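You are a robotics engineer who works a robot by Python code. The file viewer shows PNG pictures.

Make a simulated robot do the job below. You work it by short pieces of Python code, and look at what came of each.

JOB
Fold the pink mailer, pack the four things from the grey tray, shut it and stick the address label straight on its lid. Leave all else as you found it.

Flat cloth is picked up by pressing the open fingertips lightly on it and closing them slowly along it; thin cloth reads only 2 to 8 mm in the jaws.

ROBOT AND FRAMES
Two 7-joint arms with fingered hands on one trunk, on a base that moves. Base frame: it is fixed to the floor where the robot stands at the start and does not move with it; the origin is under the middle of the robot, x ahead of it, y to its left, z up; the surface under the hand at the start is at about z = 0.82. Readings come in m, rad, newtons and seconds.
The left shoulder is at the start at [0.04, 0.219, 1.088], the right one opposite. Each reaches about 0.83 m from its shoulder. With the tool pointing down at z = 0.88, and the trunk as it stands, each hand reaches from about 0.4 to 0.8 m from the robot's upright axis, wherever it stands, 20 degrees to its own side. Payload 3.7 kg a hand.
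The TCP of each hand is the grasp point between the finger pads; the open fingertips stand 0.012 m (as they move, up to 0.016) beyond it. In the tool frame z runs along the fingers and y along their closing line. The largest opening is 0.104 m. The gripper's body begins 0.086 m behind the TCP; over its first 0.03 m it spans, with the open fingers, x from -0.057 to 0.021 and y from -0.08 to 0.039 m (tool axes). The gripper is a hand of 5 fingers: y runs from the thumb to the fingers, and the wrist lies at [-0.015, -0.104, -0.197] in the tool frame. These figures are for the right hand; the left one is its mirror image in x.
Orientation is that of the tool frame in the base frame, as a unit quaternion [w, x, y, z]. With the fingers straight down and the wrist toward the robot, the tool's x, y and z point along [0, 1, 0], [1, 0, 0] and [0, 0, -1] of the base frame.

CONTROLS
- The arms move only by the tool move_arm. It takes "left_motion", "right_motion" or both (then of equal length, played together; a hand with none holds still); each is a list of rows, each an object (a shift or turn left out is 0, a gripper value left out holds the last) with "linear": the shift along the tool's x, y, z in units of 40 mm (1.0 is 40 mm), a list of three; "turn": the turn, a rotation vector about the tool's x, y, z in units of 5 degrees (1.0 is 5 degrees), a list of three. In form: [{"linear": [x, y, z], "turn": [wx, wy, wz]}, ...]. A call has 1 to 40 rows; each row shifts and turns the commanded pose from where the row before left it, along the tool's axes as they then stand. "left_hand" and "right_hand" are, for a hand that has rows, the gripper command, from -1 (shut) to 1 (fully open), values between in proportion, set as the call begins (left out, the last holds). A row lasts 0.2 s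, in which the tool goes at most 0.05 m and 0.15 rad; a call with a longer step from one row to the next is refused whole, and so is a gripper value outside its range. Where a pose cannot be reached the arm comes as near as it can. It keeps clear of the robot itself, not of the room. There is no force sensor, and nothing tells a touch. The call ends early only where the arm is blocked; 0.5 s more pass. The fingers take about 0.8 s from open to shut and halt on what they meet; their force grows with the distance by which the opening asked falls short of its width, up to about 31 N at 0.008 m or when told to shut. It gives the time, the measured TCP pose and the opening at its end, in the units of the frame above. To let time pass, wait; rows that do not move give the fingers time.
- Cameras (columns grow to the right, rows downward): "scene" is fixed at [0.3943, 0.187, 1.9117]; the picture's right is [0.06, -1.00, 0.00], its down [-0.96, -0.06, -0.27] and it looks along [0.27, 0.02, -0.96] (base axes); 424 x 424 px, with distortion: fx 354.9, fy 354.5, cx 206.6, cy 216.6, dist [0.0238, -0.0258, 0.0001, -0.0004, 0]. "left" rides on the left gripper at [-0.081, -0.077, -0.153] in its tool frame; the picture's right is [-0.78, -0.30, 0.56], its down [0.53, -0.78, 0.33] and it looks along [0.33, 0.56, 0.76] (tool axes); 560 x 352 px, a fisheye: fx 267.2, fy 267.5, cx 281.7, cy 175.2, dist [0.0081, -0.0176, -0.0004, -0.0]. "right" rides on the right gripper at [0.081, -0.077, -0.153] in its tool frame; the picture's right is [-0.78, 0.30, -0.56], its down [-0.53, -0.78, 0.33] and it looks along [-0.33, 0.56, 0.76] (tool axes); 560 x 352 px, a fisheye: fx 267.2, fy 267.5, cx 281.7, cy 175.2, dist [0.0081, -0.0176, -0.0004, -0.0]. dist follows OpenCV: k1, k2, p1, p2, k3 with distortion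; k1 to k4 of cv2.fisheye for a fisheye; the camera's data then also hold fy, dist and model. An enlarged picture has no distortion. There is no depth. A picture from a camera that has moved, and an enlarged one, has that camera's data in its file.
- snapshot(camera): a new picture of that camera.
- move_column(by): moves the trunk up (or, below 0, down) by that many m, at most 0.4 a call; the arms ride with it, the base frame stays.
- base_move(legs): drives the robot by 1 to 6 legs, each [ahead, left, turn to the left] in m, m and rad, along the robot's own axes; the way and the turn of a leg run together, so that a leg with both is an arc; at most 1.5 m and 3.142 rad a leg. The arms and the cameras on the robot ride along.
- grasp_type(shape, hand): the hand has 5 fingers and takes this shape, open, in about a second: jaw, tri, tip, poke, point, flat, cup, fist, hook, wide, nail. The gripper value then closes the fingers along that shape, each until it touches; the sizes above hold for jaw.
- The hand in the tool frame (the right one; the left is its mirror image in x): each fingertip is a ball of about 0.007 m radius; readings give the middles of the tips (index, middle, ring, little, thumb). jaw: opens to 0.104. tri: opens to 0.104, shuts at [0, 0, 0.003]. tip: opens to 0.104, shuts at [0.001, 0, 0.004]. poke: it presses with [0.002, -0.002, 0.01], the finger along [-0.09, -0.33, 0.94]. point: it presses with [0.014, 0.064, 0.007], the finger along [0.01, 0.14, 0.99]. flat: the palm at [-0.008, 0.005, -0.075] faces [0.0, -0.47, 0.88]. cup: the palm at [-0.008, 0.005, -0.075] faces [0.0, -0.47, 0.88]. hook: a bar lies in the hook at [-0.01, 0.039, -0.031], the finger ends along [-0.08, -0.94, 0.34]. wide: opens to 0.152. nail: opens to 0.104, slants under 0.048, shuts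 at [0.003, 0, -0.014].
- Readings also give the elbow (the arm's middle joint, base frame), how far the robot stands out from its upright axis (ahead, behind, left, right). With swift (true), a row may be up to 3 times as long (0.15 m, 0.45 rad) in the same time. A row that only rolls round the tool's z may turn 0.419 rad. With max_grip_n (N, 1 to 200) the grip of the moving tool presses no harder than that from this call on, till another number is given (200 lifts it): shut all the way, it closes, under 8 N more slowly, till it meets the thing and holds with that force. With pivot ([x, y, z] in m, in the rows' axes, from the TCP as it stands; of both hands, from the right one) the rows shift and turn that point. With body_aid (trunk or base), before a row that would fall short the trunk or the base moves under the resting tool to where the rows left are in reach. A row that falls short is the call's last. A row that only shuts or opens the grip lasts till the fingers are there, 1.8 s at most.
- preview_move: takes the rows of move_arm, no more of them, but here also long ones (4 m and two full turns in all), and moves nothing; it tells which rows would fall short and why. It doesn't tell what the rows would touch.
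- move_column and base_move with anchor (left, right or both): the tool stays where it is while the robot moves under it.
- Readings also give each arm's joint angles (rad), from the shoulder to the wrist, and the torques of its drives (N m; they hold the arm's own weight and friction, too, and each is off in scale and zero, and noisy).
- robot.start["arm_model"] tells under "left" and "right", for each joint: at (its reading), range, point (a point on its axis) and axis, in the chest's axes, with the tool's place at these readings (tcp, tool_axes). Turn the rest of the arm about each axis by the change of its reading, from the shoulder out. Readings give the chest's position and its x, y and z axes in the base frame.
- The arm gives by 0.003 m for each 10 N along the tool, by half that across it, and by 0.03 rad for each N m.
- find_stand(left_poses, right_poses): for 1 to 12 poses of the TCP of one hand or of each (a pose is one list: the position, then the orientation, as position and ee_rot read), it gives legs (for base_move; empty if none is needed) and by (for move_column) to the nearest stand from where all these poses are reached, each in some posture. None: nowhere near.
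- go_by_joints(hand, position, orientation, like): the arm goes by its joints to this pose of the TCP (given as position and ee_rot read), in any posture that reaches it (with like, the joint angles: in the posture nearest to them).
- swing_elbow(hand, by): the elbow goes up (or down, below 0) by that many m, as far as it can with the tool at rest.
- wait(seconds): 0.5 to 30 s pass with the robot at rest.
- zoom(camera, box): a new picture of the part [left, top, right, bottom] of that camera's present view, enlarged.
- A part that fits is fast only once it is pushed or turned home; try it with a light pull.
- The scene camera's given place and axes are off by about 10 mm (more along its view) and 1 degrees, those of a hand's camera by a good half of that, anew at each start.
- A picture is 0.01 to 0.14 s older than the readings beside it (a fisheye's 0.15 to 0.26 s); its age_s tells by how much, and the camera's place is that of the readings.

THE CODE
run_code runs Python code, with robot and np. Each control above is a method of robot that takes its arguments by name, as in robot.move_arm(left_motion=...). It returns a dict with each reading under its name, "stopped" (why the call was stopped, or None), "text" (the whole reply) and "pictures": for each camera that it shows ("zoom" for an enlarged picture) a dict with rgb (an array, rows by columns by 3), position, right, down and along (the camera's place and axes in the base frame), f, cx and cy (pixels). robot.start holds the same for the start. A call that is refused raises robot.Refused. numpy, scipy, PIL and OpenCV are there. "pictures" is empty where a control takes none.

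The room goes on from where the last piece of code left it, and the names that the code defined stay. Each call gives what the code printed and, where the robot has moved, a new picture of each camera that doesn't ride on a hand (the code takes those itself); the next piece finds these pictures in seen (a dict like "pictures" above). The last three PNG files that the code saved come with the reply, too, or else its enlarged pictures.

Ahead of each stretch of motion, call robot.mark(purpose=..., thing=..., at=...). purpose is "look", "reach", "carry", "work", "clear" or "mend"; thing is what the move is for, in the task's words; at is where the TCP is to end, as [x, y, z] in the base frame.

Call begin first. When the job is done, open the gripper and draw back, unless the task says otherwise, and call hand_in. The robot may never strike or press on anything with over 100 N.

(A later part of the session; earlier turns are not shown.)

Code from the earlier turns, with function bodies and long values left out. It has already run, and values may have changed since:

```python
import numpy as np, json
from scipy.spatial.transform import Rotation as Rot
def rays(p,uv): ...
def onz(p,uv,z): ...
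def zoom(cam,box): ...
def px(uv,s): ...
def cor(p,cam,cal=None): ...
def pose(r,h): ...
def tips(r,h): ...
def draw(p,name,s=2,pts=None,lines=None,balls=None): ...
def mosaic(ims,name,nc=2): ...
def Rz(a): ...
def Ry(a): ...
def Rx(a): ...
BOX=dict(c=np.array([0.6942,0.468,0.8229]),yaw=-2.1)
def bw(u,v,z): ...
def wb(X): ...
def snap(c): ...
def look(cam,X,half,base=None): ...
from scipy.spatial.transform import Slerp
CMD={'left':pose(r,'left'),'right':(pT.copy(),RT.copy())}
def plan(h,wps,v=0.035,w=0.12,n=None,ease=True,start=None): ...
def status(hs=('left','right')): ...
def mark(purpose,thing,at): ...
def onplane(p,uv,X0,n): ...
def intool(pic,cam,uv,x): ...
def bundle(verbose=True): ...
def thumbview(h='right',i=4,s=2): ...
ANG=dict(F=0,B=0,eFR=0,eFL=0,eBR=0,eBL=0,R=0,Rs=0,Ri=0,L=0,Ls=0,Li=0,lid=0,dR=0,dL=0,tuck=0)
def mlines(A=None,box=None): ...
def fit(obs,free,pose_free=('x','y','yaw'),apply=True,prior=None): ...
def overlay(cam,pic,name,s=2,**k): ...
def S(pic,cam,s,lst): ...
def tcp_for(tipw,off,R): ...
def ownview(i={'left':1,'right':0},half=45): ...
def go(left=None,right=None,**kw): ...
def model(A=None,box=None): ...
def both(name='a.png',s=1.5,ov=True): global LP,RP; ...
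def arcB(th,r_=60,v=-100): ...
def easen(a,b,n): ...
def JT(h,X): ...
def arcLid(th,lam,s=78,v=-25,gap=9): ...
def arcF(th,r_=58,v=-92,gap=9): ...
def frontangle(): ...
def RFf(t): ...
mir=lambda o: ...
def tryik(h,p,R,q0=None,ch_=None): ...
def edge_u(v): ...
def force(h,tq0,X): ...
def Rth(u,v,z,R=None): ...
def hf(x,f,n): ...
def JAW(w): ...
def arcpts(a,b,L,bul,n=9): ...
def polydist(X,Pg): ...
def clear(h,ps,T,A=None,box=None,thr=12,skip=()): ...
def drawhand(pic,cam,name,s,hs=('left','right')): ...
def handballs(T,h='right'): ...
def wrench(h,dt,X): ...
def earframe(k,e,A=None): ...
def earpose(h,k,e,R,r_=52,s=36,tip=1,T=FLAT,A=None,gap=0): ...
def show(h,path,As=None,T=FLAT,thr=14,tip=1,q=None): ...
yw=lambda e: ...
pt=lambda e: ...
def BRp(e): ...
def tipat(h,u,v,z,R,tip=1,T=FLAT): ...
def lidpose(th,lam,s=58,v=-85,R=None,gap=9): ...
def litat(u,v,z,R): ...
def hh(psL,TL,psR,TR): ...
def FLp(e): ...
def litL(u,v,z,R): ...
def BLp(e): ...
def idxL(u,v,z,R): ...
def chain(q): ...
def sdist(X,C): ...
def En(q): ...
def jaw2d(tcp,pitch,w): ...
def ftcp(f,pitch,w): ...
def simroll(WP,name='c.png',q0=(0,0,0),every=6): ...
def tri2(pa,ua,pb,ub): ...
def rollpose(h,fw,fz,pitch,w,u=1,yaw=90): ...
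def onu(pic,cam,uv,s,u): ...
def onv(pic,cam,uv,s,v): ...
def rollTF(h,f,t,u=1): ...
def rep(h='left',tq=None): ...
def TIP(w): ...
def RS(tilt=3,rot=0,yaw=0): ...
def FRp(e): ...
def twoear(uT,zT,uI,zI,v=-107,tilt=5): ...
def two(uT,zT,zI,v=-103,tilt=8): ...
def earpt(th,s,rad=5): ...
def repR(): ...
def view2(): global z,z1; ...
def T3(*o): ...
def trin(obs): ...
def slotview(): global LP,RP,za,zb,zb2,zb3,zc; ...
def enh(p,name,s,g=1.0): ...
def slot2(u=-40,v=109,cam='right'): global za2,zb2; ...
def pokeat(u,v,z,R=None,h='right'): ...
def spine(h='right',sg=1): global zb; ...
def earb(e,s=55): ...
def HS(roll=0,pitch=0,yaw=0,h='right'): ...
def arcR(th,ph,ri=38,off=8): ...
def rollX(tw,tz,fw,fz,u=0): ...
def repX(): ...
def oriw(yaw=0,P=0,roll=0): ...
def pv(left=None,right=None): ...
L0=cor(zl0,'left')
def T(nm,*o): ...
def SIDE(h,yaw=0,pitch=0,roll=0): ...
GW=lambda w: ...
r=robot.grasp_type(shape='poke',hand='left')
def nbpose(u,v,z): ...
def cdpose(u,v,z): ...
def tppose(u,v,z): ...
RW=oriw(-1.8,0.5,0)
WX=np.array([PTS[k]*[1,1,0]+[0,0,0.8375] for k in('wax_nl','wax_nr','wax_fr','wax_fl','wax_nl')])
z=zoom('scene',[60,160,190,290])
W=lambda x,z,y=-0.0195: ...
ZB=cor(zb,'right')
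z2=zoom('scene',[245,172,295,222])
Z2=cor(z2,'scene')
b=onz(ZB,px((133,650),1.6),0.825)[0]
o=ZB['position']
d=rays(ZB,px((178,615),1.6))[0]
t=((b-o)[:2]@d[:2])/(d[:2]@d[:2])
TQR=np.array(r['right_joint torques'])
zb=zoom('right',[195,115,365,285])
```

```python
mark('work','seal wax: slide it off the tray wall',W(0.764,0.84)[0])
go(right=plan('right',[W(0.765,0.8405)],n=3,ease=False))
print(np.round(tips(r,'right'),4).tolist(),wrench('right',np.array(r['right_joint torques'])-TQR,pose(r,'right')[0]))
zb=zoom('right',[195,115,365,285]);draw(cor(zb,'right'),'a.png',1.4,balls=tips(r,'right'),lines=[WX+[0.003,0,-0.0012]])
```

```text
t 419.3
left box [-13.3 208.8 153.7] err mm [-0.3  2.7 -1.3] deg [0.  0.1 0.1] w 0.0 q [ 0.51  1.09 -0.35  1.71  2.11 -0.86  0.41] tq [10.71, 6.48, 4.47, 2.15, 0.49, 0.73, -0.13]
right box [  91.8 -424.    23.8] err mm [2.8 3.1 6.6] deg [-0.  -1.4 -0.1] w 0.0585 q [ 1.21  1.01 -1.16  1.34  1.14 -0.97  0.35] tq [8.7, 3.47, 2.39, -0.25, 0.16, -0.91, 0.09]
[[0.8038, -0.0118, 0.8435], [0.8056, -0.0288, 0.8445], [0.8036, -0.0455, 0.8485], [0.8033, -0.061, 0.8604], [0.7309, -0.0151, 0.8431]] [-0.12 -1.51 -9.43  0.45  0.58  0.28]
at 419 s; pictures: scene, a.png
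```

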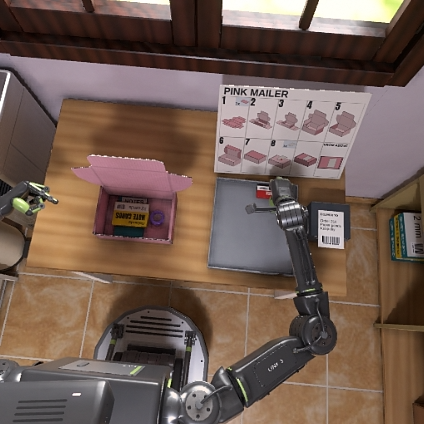

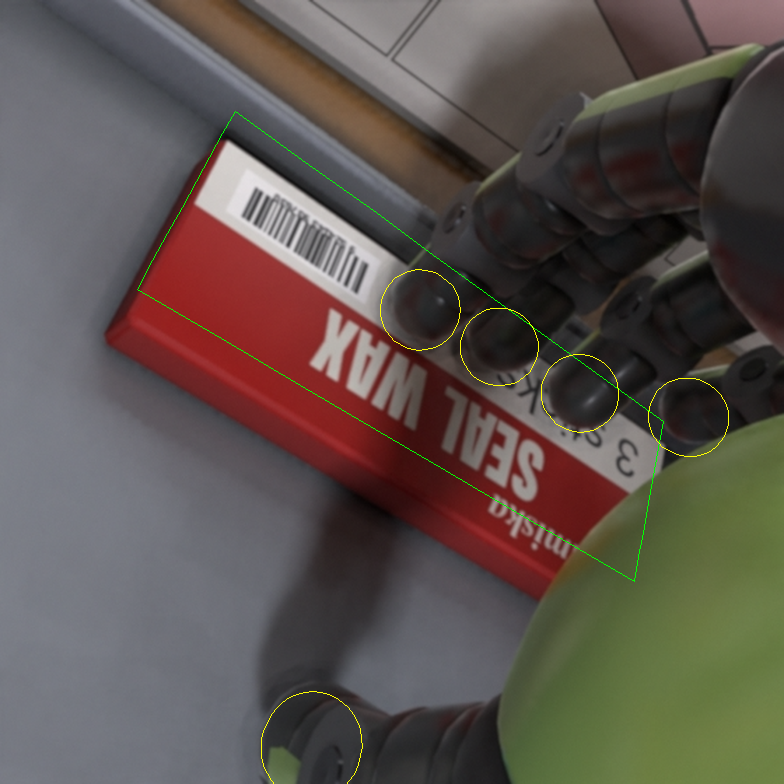

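```python
ZB=cor(zb,'right')
print('wax far-left',np.round(onz(ZB,px((228,140),1.4),0.8362),4),'near-left',np.round(onz(ZB,px((131,318),1.4),0.8362),4),'far edge',np.round(onz(ZB,px((405,263),1.4),0.8362),4),np.round(onz(ZB,px((660,445),1.4),0.8362),4))
print('rim outer',np.round(onz(ZB,px((435,200),1.4),0.838),4),np.round(onz(ZB,px((142,0),1.4),0.838),4),'foot',np.round(onz(ZB,px((200,130),1.4),0.825),4))
zt2=zoom('scene',[205,175,305,275]);draw(cor(zt2,'scene'),'a.png',2.5)
```

```text
wax far-left [[0.8177 0.0298 0.8362]] near-left [[0.7786 0.0318 0.8362]] far edge [[ 0.8163 -0.0098  0.8362]] [[ 0.8129 -0.0779  0.8362]]
rim outer [[ 0.8317 -0.011   0.838 ]] [[0.8315 0.0539 0.838 ]] foot [[0.8248 0.0327 0.825 ]]
at 419 s; pictures: a.png
```

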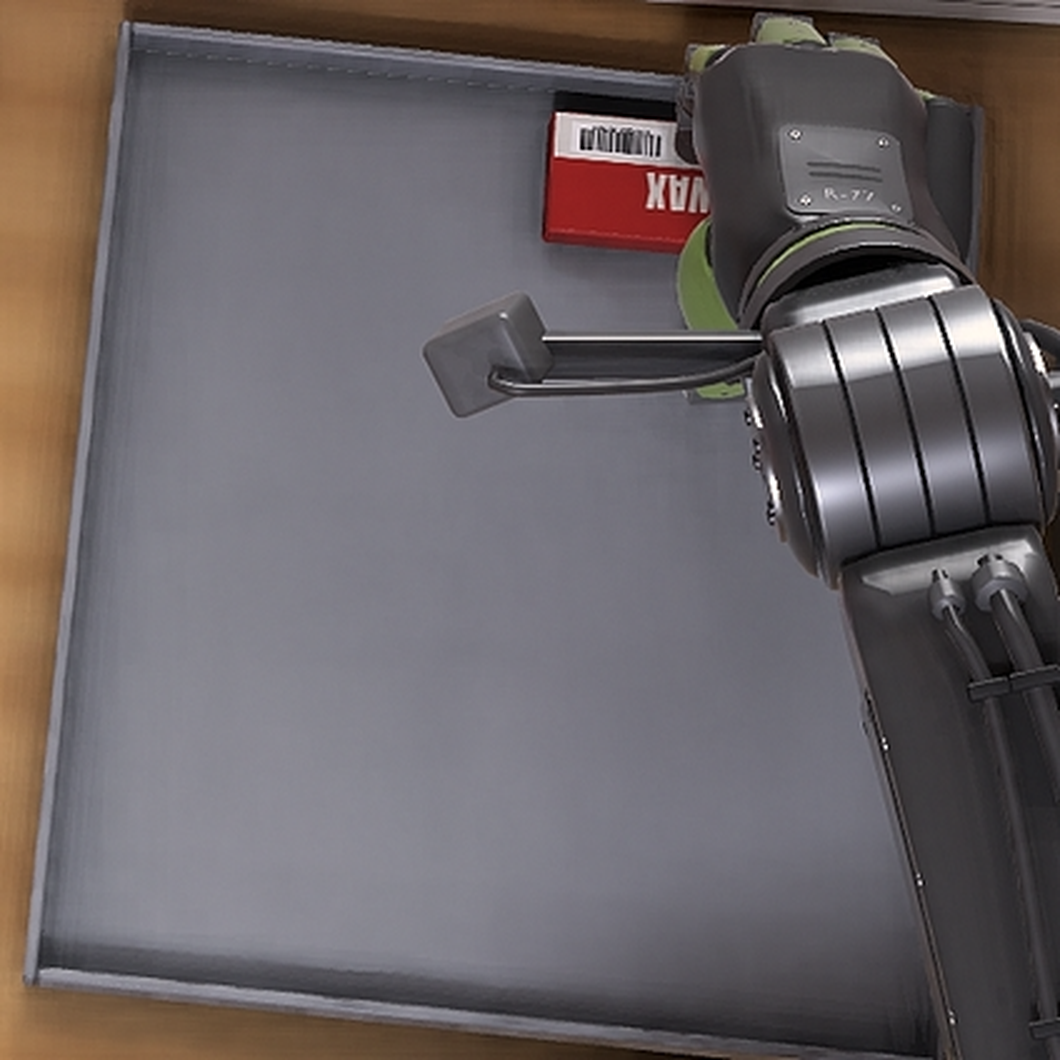

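```python
mark('reach','seal wax',W(0.770,0.838)[0])
P1=plan('right',[W(0.767,0.854),W(0.7825,0.854)],n=3,ease=False);P1+=plan('right',[W(0.783,0.8435)],start=P1[-1],n=2,ease=False);P1+=plan('right',[W(0.778,0.8405),W(0.769,0.8375)],start=P1[-1],n=4,ease=False)
go(right=P1)
print(np.round(tips(r,'right'),4).tolist(),wrench('right',np.array(r['right_joint torques'])-TQR,pose(r,'right')[0]))
zb=zoom('right',[195,115,385,305]);draw(cor(zb,'right'),'a.png',1.4,balls=tips(r,'right'))
```

```text
t 421.7
left box [-12.6 207.  153.2] err mm [ 0.3  0.9 -1.8] deg [0.1 0.  0.2] w 0.0 q [ 0.51  1.09 -0.35  1.71  2.11 -0.86  0.42] tq [10.68, 6.07, 4.59, 1.9, 0.55, 0.73, -0.15]
right box [  92.9 -425.3   13.4] err mm [-0.   1.7 -0.8] deg [ 0.  -0.1 -0.1] w 0.058 q [ 1.23  1.   -1.2   1.31  1.17 -0.96  0.34] tq [14.4, 3.37, 6.53, 0.42, -0.18, 0.59, 0.11]
[[0.8048, -0.0131, 0.8323], [0.8049, -0.031, 0.8335], [0.8047, -0.0468, 0.8373], [0.8047, -0.0623, 0.8492], [0.732, -0.0163, 0.8336]] [ 3.55 -1.69 -0.65  0.46  0.75  0.4 ]
at 422 s; pictures: scene, a.png
```

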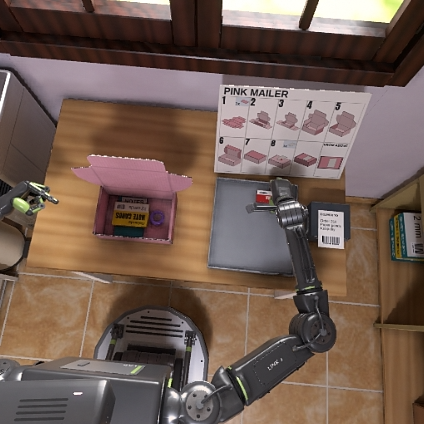

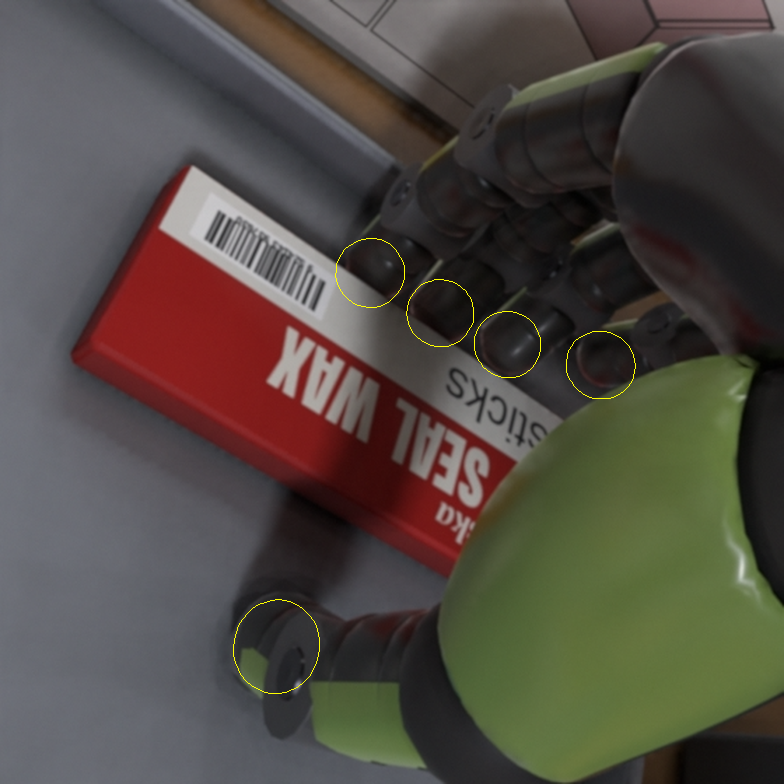

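```python
go(right=[W(0.769,0.8385)]*5,rg=-1,max_grip_n=15)
print(np.round(tips(r,'right'),4).tolist())
zb=zoom('right',[195,125,385,315]);draw(cor(zb,'right'),'a.png',1.4,balls=tips(r,'right'))
```

```text
t 423.2
left box [-12.5 207.  153.1] err mm [ 0.4  0.9 -1.9] deg [0.1 0.  0.2] w 0.0 q [ 0.51  1.09 -0.35  1.71  2.11 -0.86  0.42] tq [11.05, 6.05, 4.86, 1.99, 0.53, 0.71, -0.14]
right box [  94.1 -425.7   16. ] err mm [1.2 1.2 0.8] deg [ 0.1 -0.1 -0.1] w 0.0344 q [ 1.23  1.   -1.2   1.31  1.17 -0.97  0.34] tq [13.9, 4.05, 6.16, 0.93, -0.31, 0.74, 0.22]
[[0.7938, -0.0132, 0.835], [0.7941, -0.0303, 0.836], [0.792, -0.048, 0.8387], [0.7897, -0.062, 0.8511], [0.7442, -0.0156, 0.8353]]
at 423 s; pictures: scene, a.png
```

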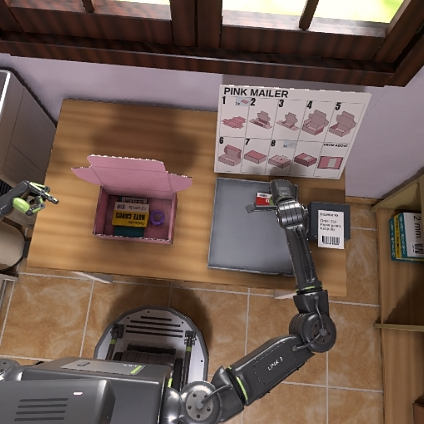

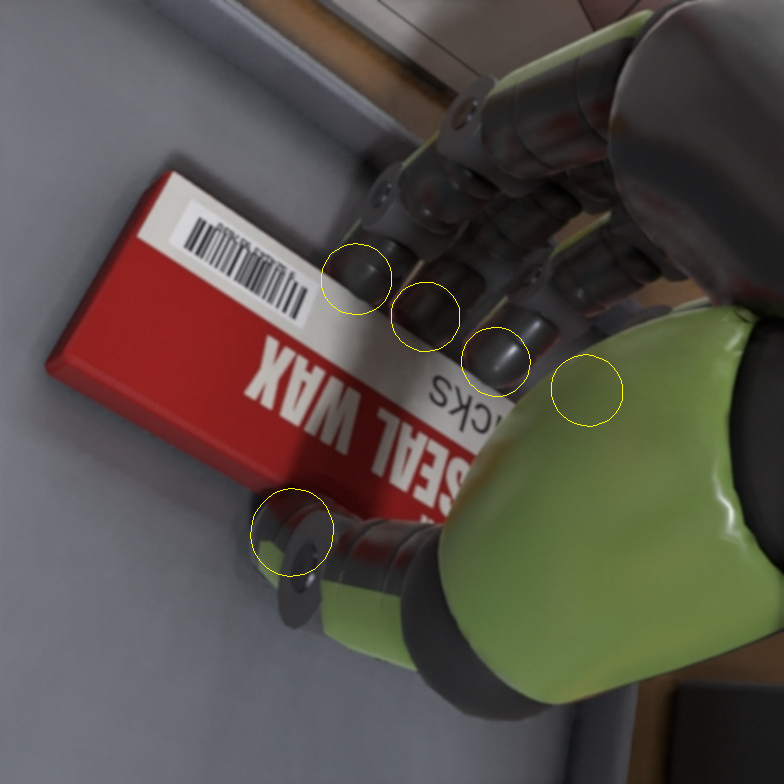

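```python
pg=pose(r,'right');offW=pg[1].T@(np.array([0.769,-0.023,0.8248])-pg[0])
mark('carry','seal wax',bw(0,27,40))
go(right=plan('right',[W(0.768,0.848),W(0.755,0.882,-0.005)],v=0.014,n=5))
print(np.round(tips(r,'right'),4).tolist());zb=zoom('right',[195,125,385,315]);LP=snap('left');zc=look('left',pose(r,'right')[0],40,LP)
mosaic([draw(cor(zb,'right'),'b.png',1.25),draw(cor(zc,'left'),'b.png',1.25)],'b.png',2)
```

```text
t 424.6
left box [-12.6 207.1 153.1] err mm [ 0.3  1.  -1.9] deg [0.1 0.  0.2] w 0.0 q [ 0.51  1.09 -0.35  1.71  2.11 -0.86  0.42] tq [11.97, 5.77, 4.61, 1.69, 0.52, 0.75, -0.11]
right box [  79.  -410.6   58.8] err mm [0.4 2.2 0.1] deg [ 0.  -0.1 -0.1] w 0.0336 q [ 1.29  1.04 -1.18  1.44  1.16 -1.08  0.4 ] tq [14.32, 2.87, 6.79, 0.33, -0.25, 0.61, 0.11]
[[0.7791, 0.0023, 0.8779], [0.7794, -0.0148, 0.8789], [0.7779, -0.0304, 0.8821], [0.7734, -0.0452, 0.8951], [0.7295, -0.0016, 0.879]]
at 425 s; pictures: scene, b.png
```

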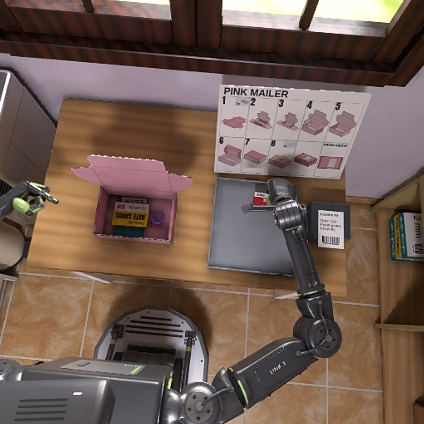

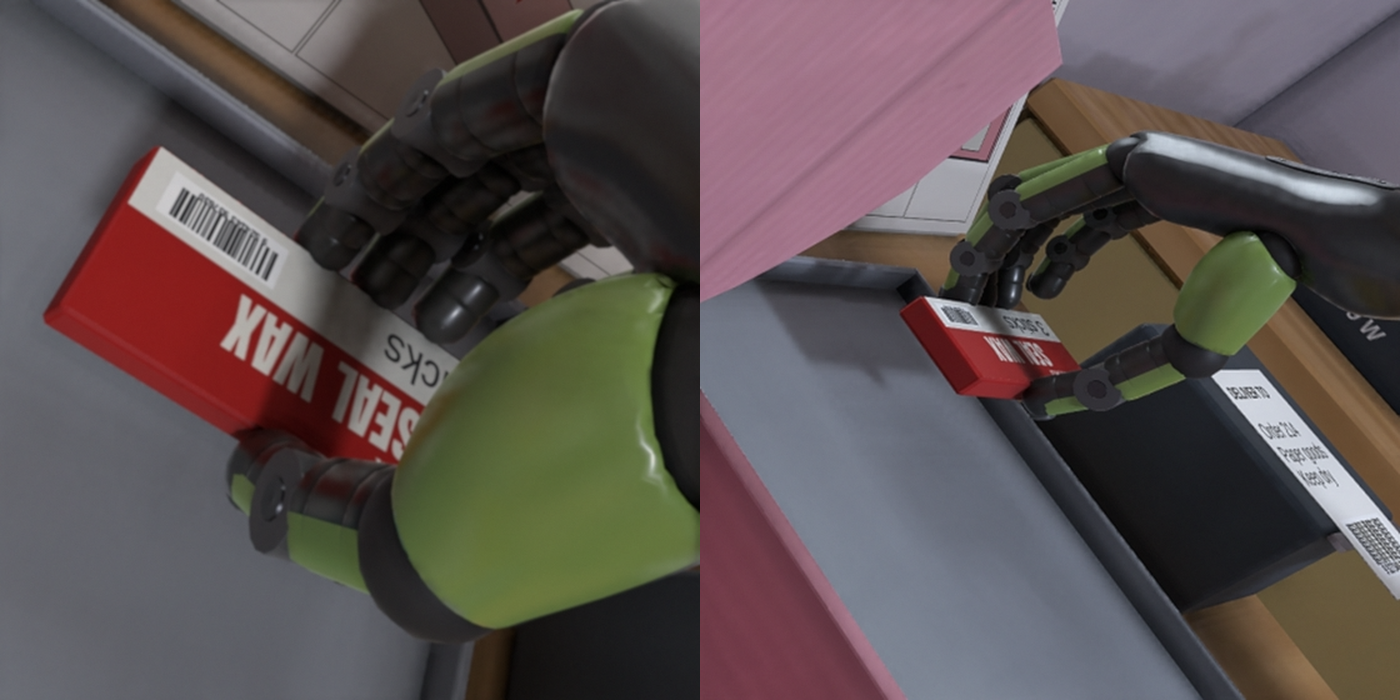

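```python
RW2=oriw(BOX['yaw'],0.5,0)
def wxpose(u,v,z): return (bw(u,v,z)-RW2@offW,RW2)
wps=[(np.array([0.70,0.10,0.925]),RW),wxpose(-3,-170,102),wxpose(0,5,98),wxpose(1,22,65),wxpose(1,22,35)]
P1=plan('right',wps,v=0.038);P1+=plan('right',[wxpose(1,22,22.5)],start=P1[-1],n=2)
print([clear('right',ps,JAW(0.035),thr=10) for ps in P1[::2]])
go(right=P1)
print(np.round(wb(tips(r,'right')),1).tolist());RP=snap('right');enh(cor(RP,'right'),'b.png',1.5,0.7)
```

```text
['', '', '', '', '', '', '', '', '', '']
t 428.7
left box [-13.  209.5 153. ] err mm [-0.   3.4 -2. ] deg [0.  0.1 0.1] w 0.0 q [ 0.52  1.09 -0.35  1.72  2.1  -0.86  0.43] tq [11.39, 5.69, 4.88, 1.64, 0.54, 0.68, -0.14]
right box [ 1.6 27.2 37.8] err mm [-0.4  0.5  0.8] deg [ 0.  -0.1  0.1] w 0.0331 q [ 1.37  0.16 -1.42  1.63  0.73 -1.58  1.38] tq [15.22, -0.58, 5.49, 0.82, -0.63, -0.01, 0.22]
[[26.1, 32.0, 34.5], [26.0, 16.1, 34.6], [25.0, 0.5, 37.8], [21.1, -14.5, 50.8], [-24.4, 27.5, 34.7]]
at 429 s; pictures: scene, b.png
```

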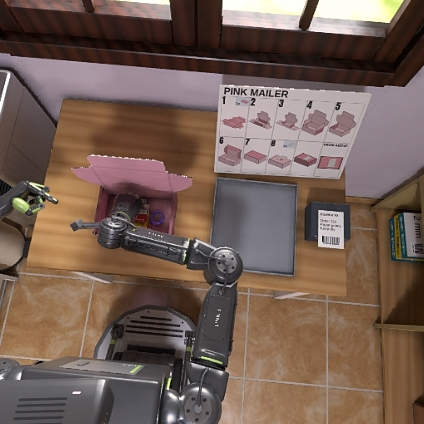

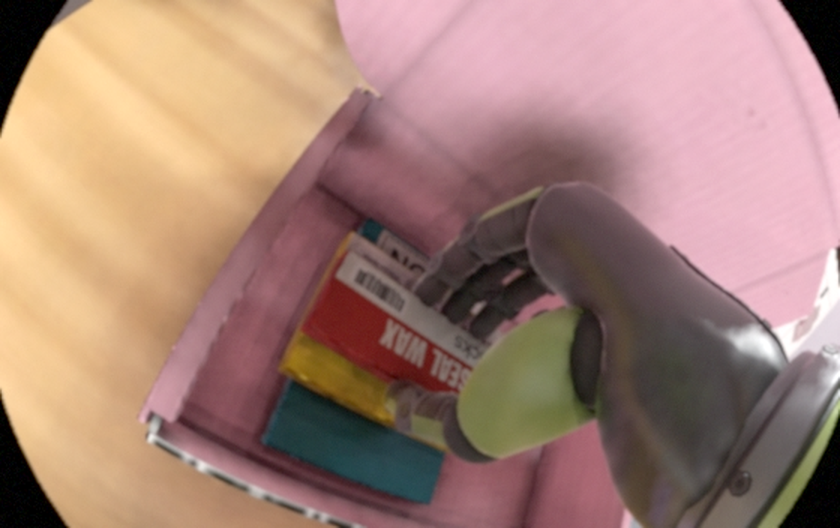

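```python
def seg(a,b,r0,r1,n): return [(np.array(a)*(1-t)+np.array(b)*t,r0*(1-t)+r1*t) for t in np.linspace(0,1,n)]
PK=[]
for nm,L in dict(idxT=[(np.array([3,0,3.]),6.5)],idx=seg((4,5,-11),(6,16,-36),7,8,4)+seg((6,16,-36),(9,30,-80),8,10,5),
  mid=seg((-10,30,-35),(-10,8,-27),8.5,8,3)+seg((-10,8,-27),(-9,-4,-43),8,7,3)+seg((-10,30,-35),(-9,32,-82),8.5,10,4),
  ring=seg((-26,25,-43),(-26,4,-36),8.5,8,3)+seg((-26,4,-36),(-25,-7,-53),8,7,3)+seg((-26,25,-43),(-27,28,-85),8.5,10,4),
  lit=seg((-41,17,-53),(-40,1,-45),8,7,3)+seg((-40,1,-45),(-38,-8,-57),7,7,2)+seg((-41,17,-53),(-46,20,-88),8,10,3),
  th=seg((15,2,-37),(16,-18,-23),7,8.5,3)+seg((16,-18,-23),(14,-43,-50),8.5,10,4)+seg((14,-43,-50),(5,-25,-99),13,17,4),
  palm=seg((0,15,-90),(0,-35,-128),20,24,4)+seg((-35,10,-95),(-30,-35,-128),22,26,4),wrist=seg((-15,-55,-145),(-15,-104,-197),36,45,3),cam=[(np.array([81,-77,-153.]),22)]).items():
    PK+=[(nm,p/1000,rr/1000) for p,rr in L]
PKP=np.array([p for n,p,rr in PK]);PKR=np.array([rr for n,p,rr in PK]);PKN=[n for n,p,rr in PK]
def pkclear(h,ps,A=None,thr=8):
    X=ps[0]+(PKP*([-1,1,1] if h=='left' else 1))@ps[1].T;M=model(A);out=[]
    for k,Pg in M.items():
        if k.startswith('slot') or k[0]=='e': continue
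        d=(polydist(X,Pg)-PKR)*1000-1
        for nm in set(PKN):
            m=min(d[i] for i in range(len(d)) if PKN[i]==nm)
            if m<thr: out.append((round(m),k,nm))
    return ' '.join('%s/%s:%d'%(k,n_,d) for d,k,n_ in sorted(out))
POK=np.array([0.003,0.0,0.003])
def FO(h,gam,tilt,pitch=0):
    R=Rx(-tilt)@Rz(gam)@Ry(pitch)@np.c_[[0,0,1.],[0,-1.,0],[1.,0,0]]
    if h=='left': R=np.diag([1,-1,1])@R@np.diag([-1,1,1])
    return Rz(BOX['yaw'])@R
def lidpt(l,n,phi):
    t=np.radians(ANG['B']);f=np.radians(phi);return 75+72.5*np.cos(t)-l*np.sin(f)-n*np.cos(f),72.5*np.sin(t)+l*np.cos(f)-n*np.sin(f)
def flappose(h,al,phi,gam,tilt,l=100,dv=0):
    a=np.radians(al);sg=1 if h=='left' else -1
    if al<=55: n=63.5*np.sin(a)-12.5;v=105+63.5*np.cos(a)+0.5
    else: n=52.5*np.sin(a)-8*np.cos(a);v=105+52.5*np.cos(a)+8*np.sin(a)
    u,z_=lidpt(l,n,phi);return pokeat(u,sg*(v+dv),z_,FO(h,gam,tilt),h)
FW=[(0,-3,16,15,100,9),(0,-3,16,15,100,-1),(12,4,16,15,100,-1.5),(30,8,18,16,100,-2),(55,10,28,18,100,-2),(75,10,42,21,100,-2),(95,12,55,24,100,-2),(95,30,55,25,100,-2),(95,51,55,27,100,-2)]
for a in FW:
    ps=flappose('right',*a);print(a[:2],np.round(wb(ps[0]+ps[1]@POK),1),pkclear('right',ps,dict(dR=a[0],dL=a[0],lid=a[1]-1.3)))
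p0=CMD['right'][0];up1=[CMD['right']]+plan('right',[(p0+[-0.004,-0.002,0.07],RW2)],n=3,ease=False)
RsW=pokeat(20,-200,170,FO('right',16,15));sl=Slerp([0,1],Rot.from_matrix([RW2,RsW[1]]))
PR=plan('right',[(bw(-25,-80,140),sl(0.3).as_matrix()),RsW],start=up1[-1],v=0.04,w=0.14)
print([clear('right',ps,JAW(0.05),thr=15) for ps in PR[::2]])
FR_=plan('right',[flappose('right',*a) for a in FW],start=PR[-1],v=0.03);FL_=plan('left',[pokeat(20,200,170,FO('left',16,15),'left')]+[flappose('left',*a) for a in FW],v=0.03)
print(len(PR),len(FR_),pv(right=up1[1:]+PR+FR_),'|',pv(left=FL_))
```

```text
(0, -3) [  91.1 -178.   171.7] 
(0, -3) [  91.1 -168.   171.7] dR/idx:0 dR/idxT:5
(12, 4) [  65.7 -166.1  172.2] dR/idx:-1 dR/idxT:5
(30, 8) [  40.4 -158.5  168.8] dR/idx:-1 dR/idxT:3
(55, 10) [  17.1 -139.9  164.1] dR/idxT:-2 dR/idx:1
(75, 10) [   8.1 -124.3  162.5] dR/idxT:-1 dR/th:7 dR/idx:8
(95, 12) [   0.7 -106.4  159.3] dR/idxT:-1
(95, 30) [ -22.5 -106.4  132.6] dR/idxT:-1
(95, 51) [ -37.7 -106.4   94.2] dR/idxT:-1
['', '', '', '', '', '', '', '']
16 16 every row is in reach | every row is in reach
at 429 s; pictures: scene
```

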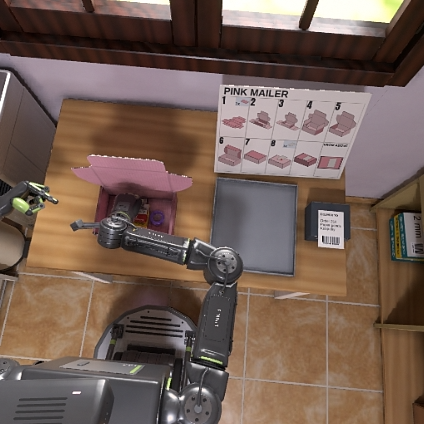

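```python
mark('clear','seal wax',up1[-1][0])
go(right=up1,rg=GW(0.052),quiet=True)
mark('reach','pink mailer: side flaps of the lid',RsW[0])
PLw=plan('left',[pokeat(20,200,170,FO('left',16,15),'left')],n=10)
go(right=PR,left=[CMD['left']]*6+PLw,quiet=True)
r=robot.grasp_type(shape='poke',hand='right')
go(right=plan('right',[flappose('right',*FW[0])],n=4),left=plan('left',[flappose('left',*FW[0])],n=4),max_grip_n=200)
TQL=np.array(r['left_joint torques']);TQR=np.array(r['right_joint torques'])
def tp2(): print('tips R',np.round(wb(tips(r,'right'))[0],1),'L',np.round(wb(tips(r,'left'))[0],1))
def vv(box=[35,120,225,310]):
    global z;z=zoom('scene',box);overlay('scene',z,'a.png',2);both('b.png',1.5,True)
tp2();vv()
```

```text
Traceback (most recent call last):
  File "code212", line 5, in <module>
    go(right=PR,left=[CMD['left']]*6+PLw,quiet=True)
    ~~^^^^^^^^^^^^^^^^^^^^^^^^^^^^^^^^^^^^^^^^^^^^^^
  File "code34", line 8, in go
    return run(left=left,right=right,**kw)
  File "code20", line 35, in run
    r=robot.move_arm(**a,**kw)
Refused: row 9 steps farther than a row can; nothing moved
at 432 s; pictures: scene
```

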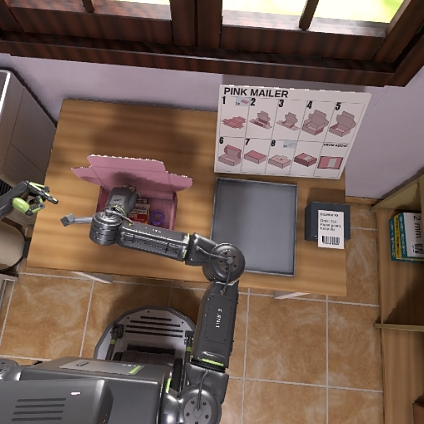

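```python
PLw=plan('left',[pokeat(20,200,170,FO('left',16,15),'left')],w=0.135);print(len(PLw),len(PR))
go(right=PR,left=[CMD['left']]*max(2,len(PR)-len(PLw))+PLw,quiet=True)
r=robot.grasp_type(shape='poke',hand='right')
go(right=plan('right',[flappose('right',*FW[0])],n=4),left=plan('left',[flappose('left',*FW[0])],n=4),max_grip_n=200)
TQL=np.array(r['left_joint torques']);TQR=np.array(r['right_joint torques'])
def tp2(): print('tips R',np.round(wb(tips(r,'right'))[0],1),'L',np.round(wb(tips(r,'left'))[0],1))
def vv(box=[35,120,225,310]):
    global z;z=zoom('scene',box);overlay('scene',z,'a.png',2);both('b.png',1.5,True)
tp2();vv()
```

```text
13 16
t 439.1
left box [ 87.8 183.2 168.4] err mm [-0.4  3.6 -0.6] deg [-0.   0.1 -0.1] w 0.0 q [ 0.36  0.22 -0.36  1.99 -0.79 -0.98  2.17] tq [12.16, 0.49, 1.58, 3.47, -0.52, 0.76, -0.21]
right box [  88.  -176.9  169.7] err mm [-0.2  2.7  0.7] deg [ 0.2 -0.   0.2] w 0.0001 q [ 0.9   0.57 -1.16  1.93 -0.6  -1.51  2.71] tq [13.66, 1.46, 5.48, 2.27, -1.08, 0.28, 0.06]
tips R [  91.1 -177.2  172. ] L [ 90.4 182.7 170.9]
at 439 s; pictures: scene, a.png, b.png
```

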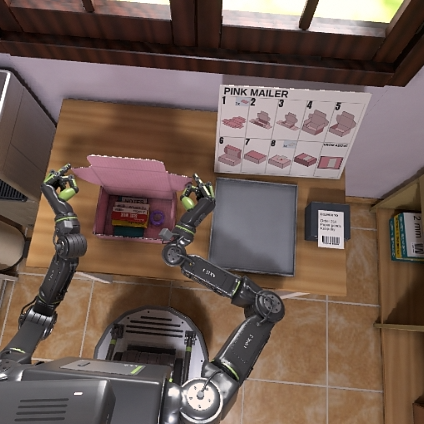

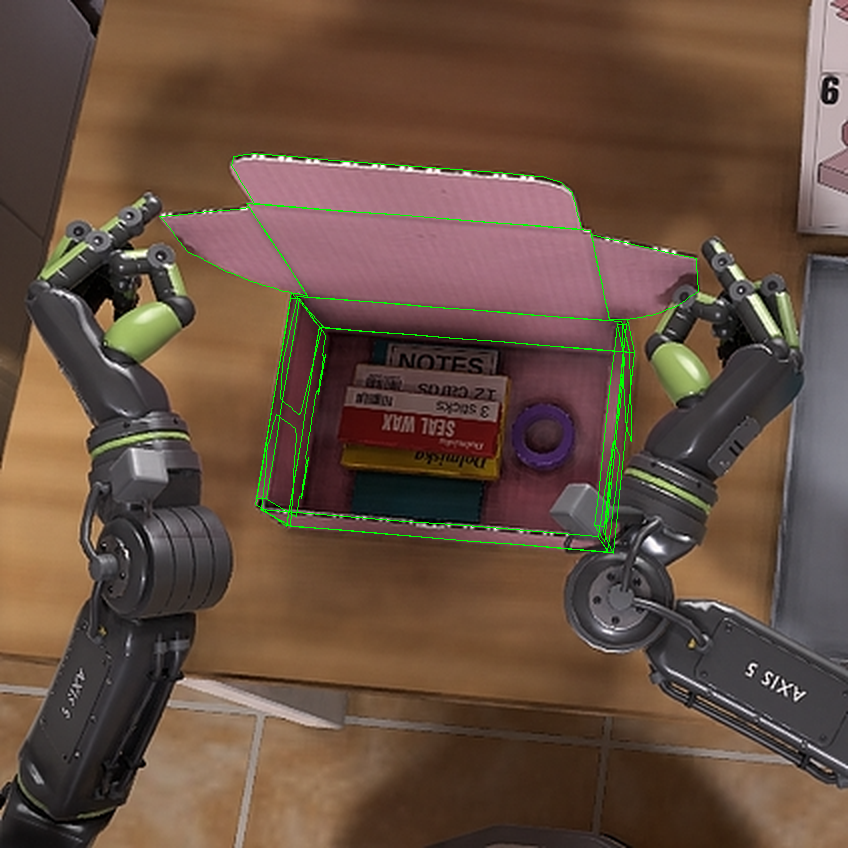

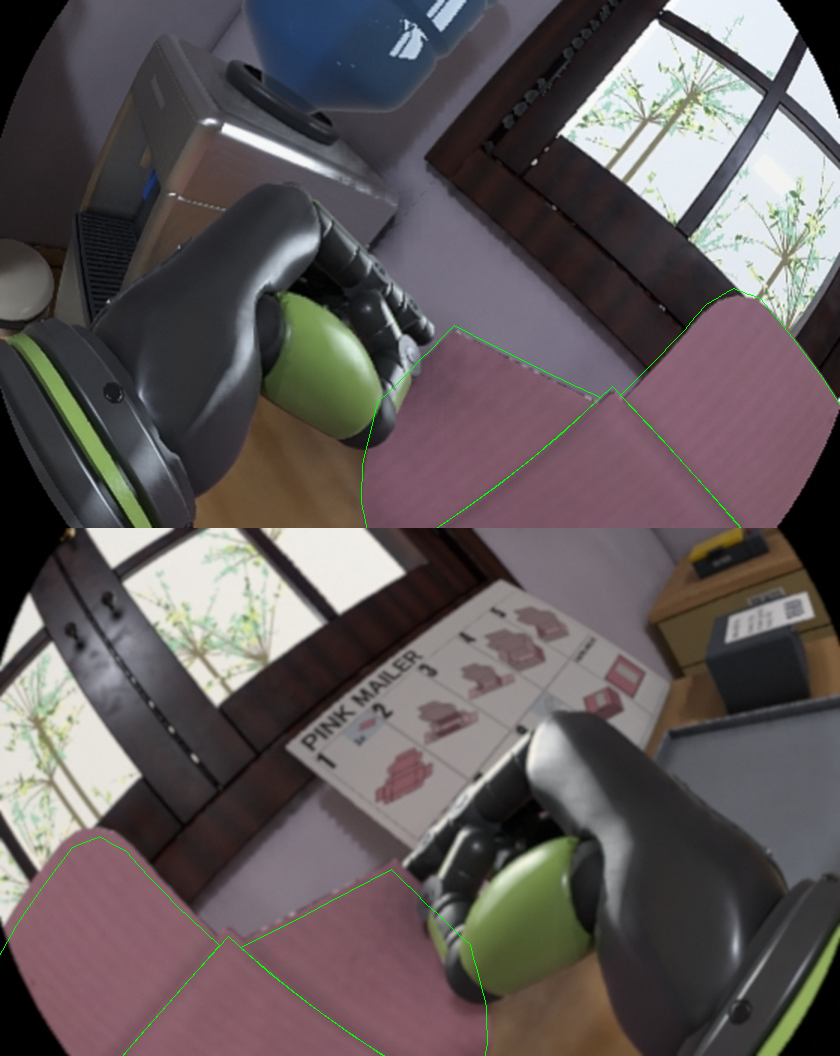

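```python
OFFV={'left':-3.0,'right':0.5}
def fp(h,a): return flappose(h,*a[:5],a[5]+OFFV[h])
mark('work','pink mailer: fold the side flaps in',fp('right',FW[3])[0])
go(right=plan('right',[fp('right',a) for a in FW[1:4]],n=8),left=plan('left',[fp('left',a) for a in FW[1:4]],n=8))
ANG.update(dR=30,dL=30,lid=6.7);tp2();vv()
```

```text
t 441.2
left box [ 37.4 161.5 166.7] err mm [-0.1  4.3  0.5] deg [-0.3 -0.3  0. ] w 0.0 q [ 0.26  0.26 -0.43  2.16 -0.82 -1.07  2.15] tq [8.68, -0.17, -0.44, 3.77, 0.13, 1.62, -0.21]
right box [  36.2 -162.5  167.2] err mm [-1.3 -1.8  1. ] deg [ 0.1 -0.2 -0.3] w 0.0001 q [ 0.85  0.59 -1.2   2.1  -0.66 -1.63  2.65] tq [11.08, -1.05, 3.05, 4.34, -0.61, 1.81, 0.02]
tips R [  40.9 -164.2  170. ] L [ 42.4 164.2 169. ]
at 441 s; pictures: scene, a.png, b.png
```

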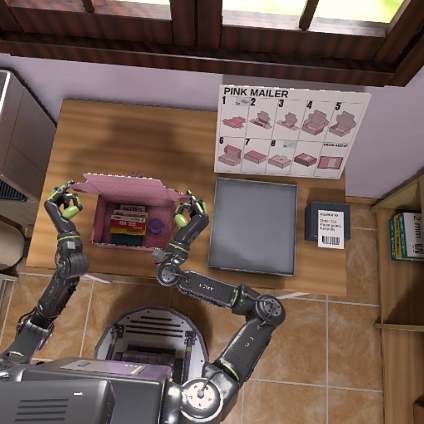

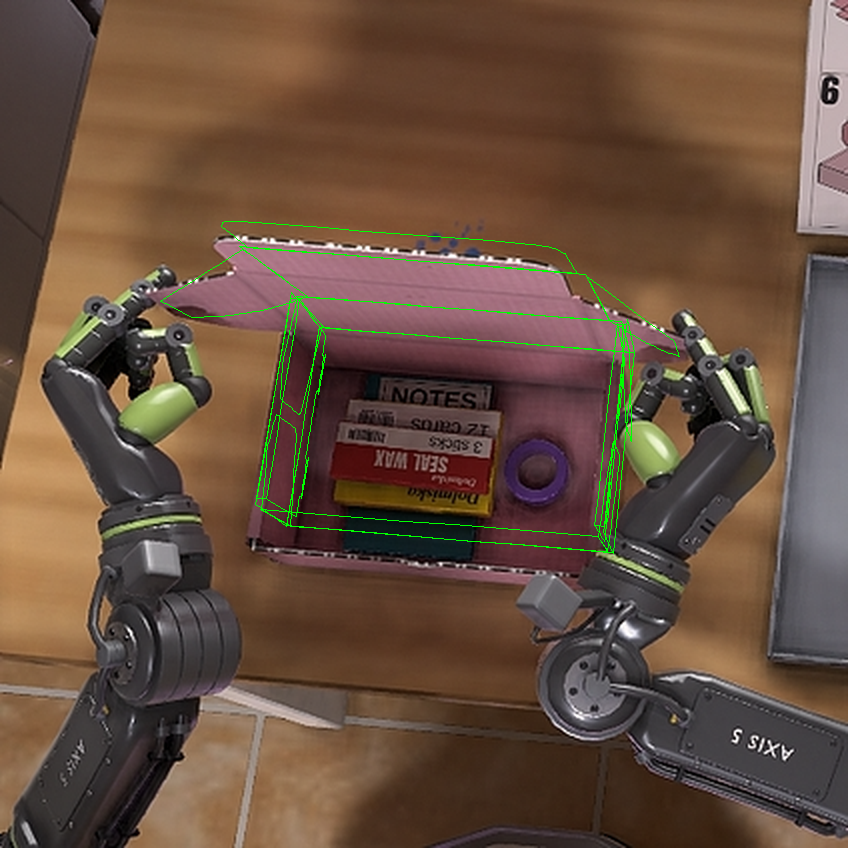

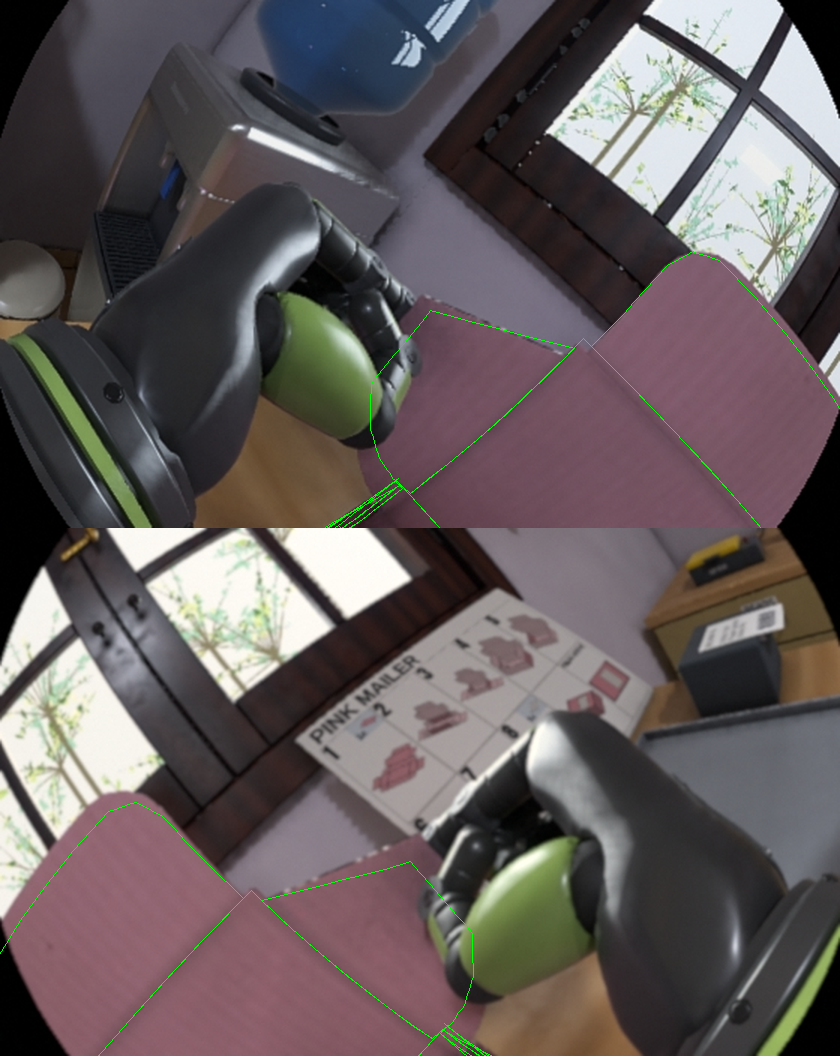

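```python
status()
vv([35,120,225,310])
```

```text
left box [ 37.4 161.5 166.7] err mm [-0.1  4.3  0.5] deg [-0.3 -0.3  0. ] w 0.0 q [ 0.26  0.26 -0.43  2.16 -0.82 -1.07  2.15] tq [8.68, -0.17, -0.44, 3.77, 0.13, 1.62, -0.21]
right box [  36.2 -162.5  167.2] err mm [-1.3 -1.8  1. ] deg [ 0.1 -0.2 -0.3] w 0.0001 q [ 0.85  0.59 -1.2   2.1  -0.66 -1.63  2.65] tq [11.08, -1.05, 3.05, 4.34, -0.61, 1.81, 0.02]
at 441 s; pictures: a.png, b.png
```

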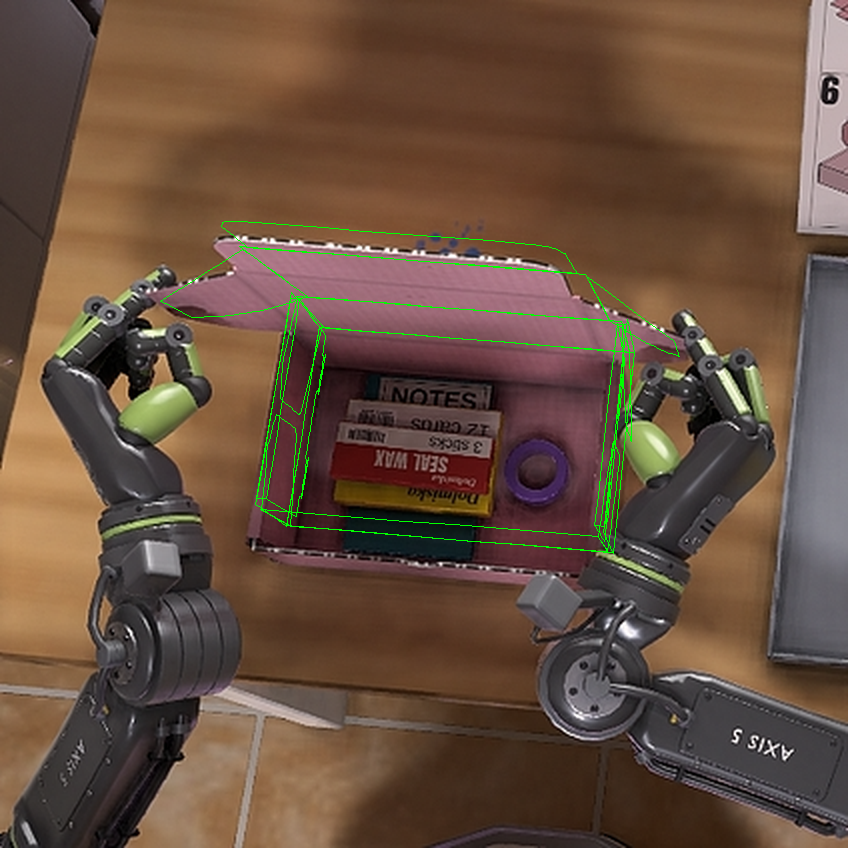

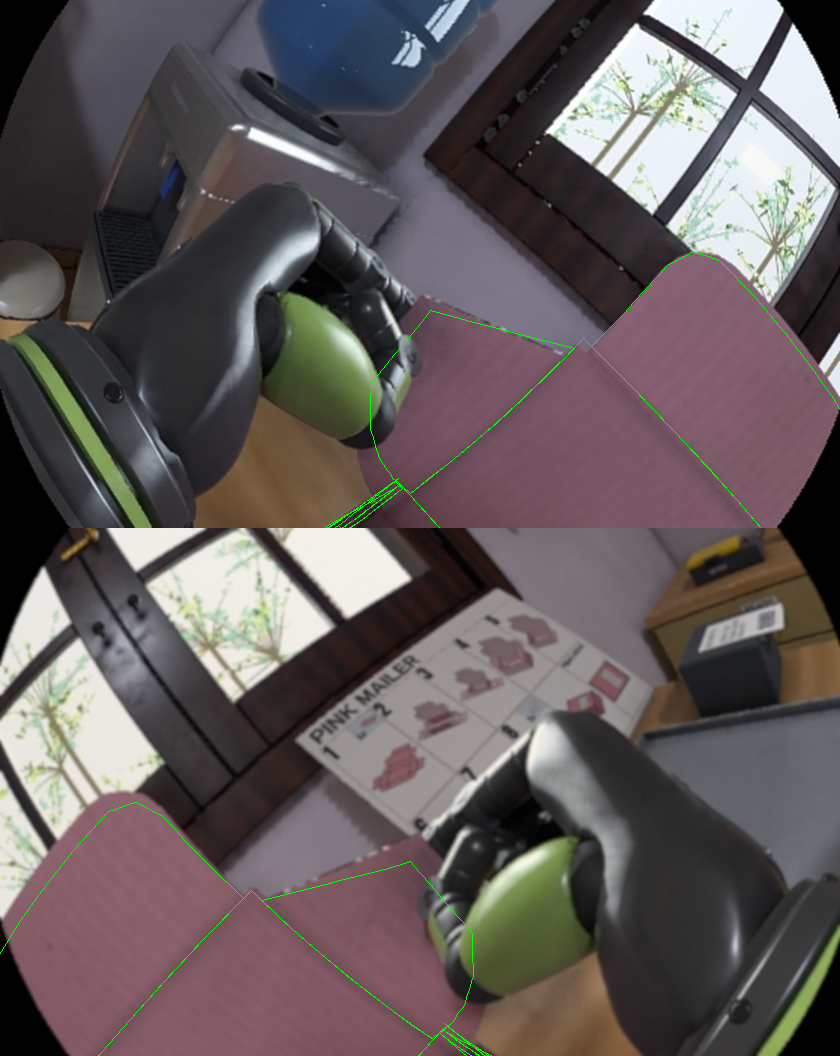

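```python
z1=zoom('scene',[60,160,130,230]);z2=zoom('scene',[145,160,215,230]);z3=zoom('scene',[80,205,150,275]);z4=zoom('scene',[130,205,200,275])
ims=[draw(cor(p,'scene'),'a.png',1.25) for p in (z1,z2,z3,z4)]
mosaic(ims,'a.png',2);print(ims[0].size if hasattr(ims[0],'size') else ims[0].shape)
M=model()
for k in ('dL','dR','lid','tuck'): print(k,np.round([wb(p) for p in M[k]],1).tolist())
```

```text
(530, 530)
dL [[73.1, 105.0, 74.5], [64.5, 118.9, 78.3], [55.0, 132.7, 88.1], [44.6, 146.6, 104.8], [33.1, 160.0, 130.9], [25.9, 160.0, 181.9], [54.2, 105.0, 209.1]]
dR [[73.1, -105.0, 74.5], [64.5, -118.9, 78.3], [55.0, -132.7, 88.1], [44.6, -146.6, 104.8], [33.1, -160.0, 130.9], [25.9, -160.0, 181.9], [54.2, -105.0, 209.1]]
lid [[73.4, -105.0, 72.5], [53.3, -105.0, 215.4], [53.3, 105.0, 215.4], [73.4, 105.0, 72.5]]
tuck [[53.3, -100.0, 215.4], [46.5, -99.0, 263.9], [44.8, -94.0, 275.8], [44.0, -82.0, 281.2], [44.0, 82.0, 281.2], [44.8, 94.0, 275.8], [46.5, 99.0, 263.9], [53.3, 100.0, 215.4]]
at 441 s; pictures: a.png
```

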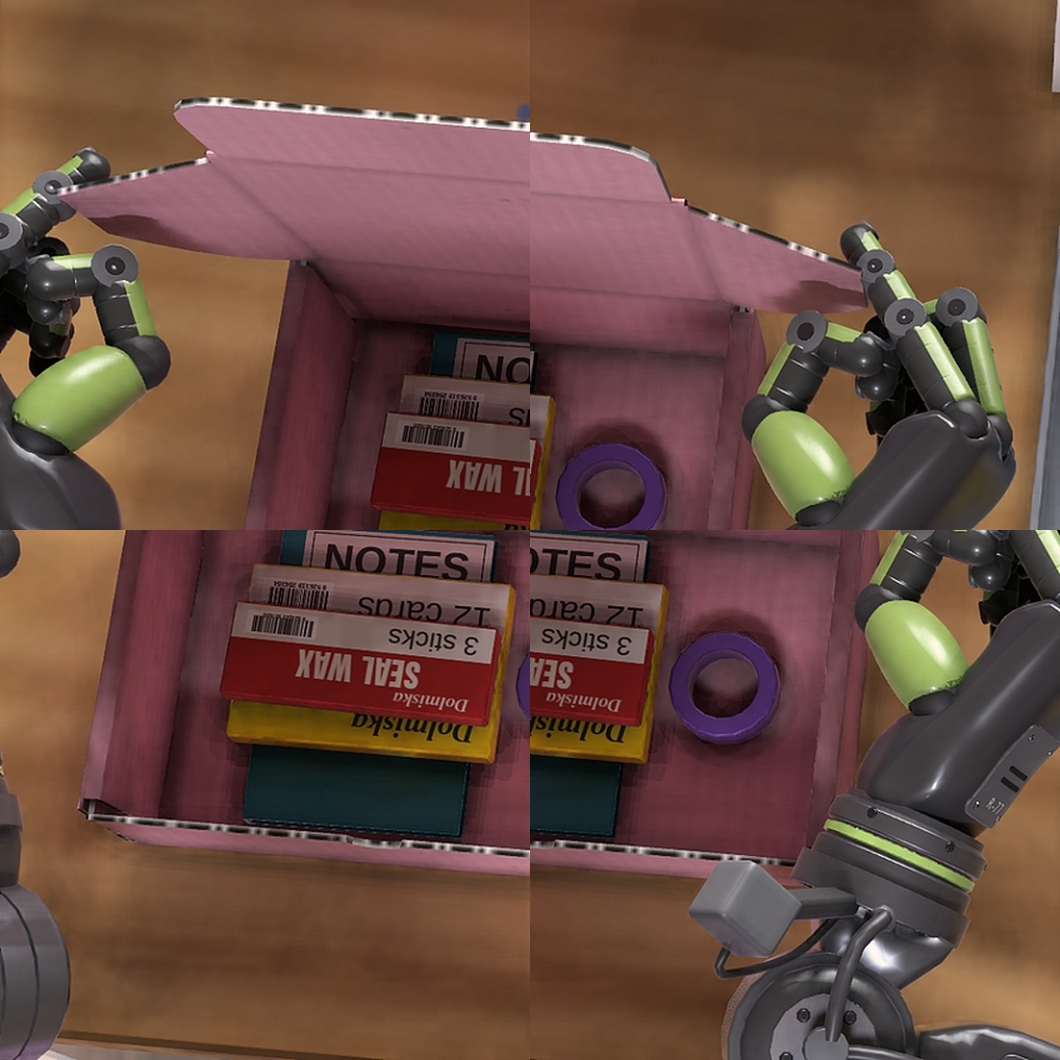

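```python
obs=S(z1,'scene',1.25,[((57,193),'dL',5),((207,154),'lid',2),((303,262),'lid',3)])+S(z2,'scene',1.25,[((686-530,201),'lid',1),((866-530,272),'dR',(5,6))])+S(z3,'scene',1.25,[((88,817-530),'F',2)])+S(z4,'scene',1.25,[((790-530,862-530),'F',(1,2))])
obs+=S(LP,'left',1.5,[((585,340),'lid',2),((421,295),'dL',5)])+S(RP,'right',1.5,[((251,890-528),'lid',1),((421,835-528),'dR',5)])
fit(obs,['lid','dL','dR'])
vv()
for h in ('left','right'):
    p,R=pose(r,h);print(h,np.round(wb(p+R@(POK*([-1,1,1] if h=='left' else 1))),1), np.round(wb(np.array(tips(r,h))[0]),1) if True else '')
```

```text
{'lid': 2.0, 'dL': 10.7, 'dR': 11.4} {'c': array([0.6586, 0.4109, 0.8233]), 'yaw': np.float64(-1.3466576088721989)} rms 2.99
left [ 67.6 159.1 169.3] [ 69.7 163.5 169. ]
right [  66.5 -161.5  169.8] [  68.3 -165.   170. ]
at 441 s; pictures: a.png, b.png
```

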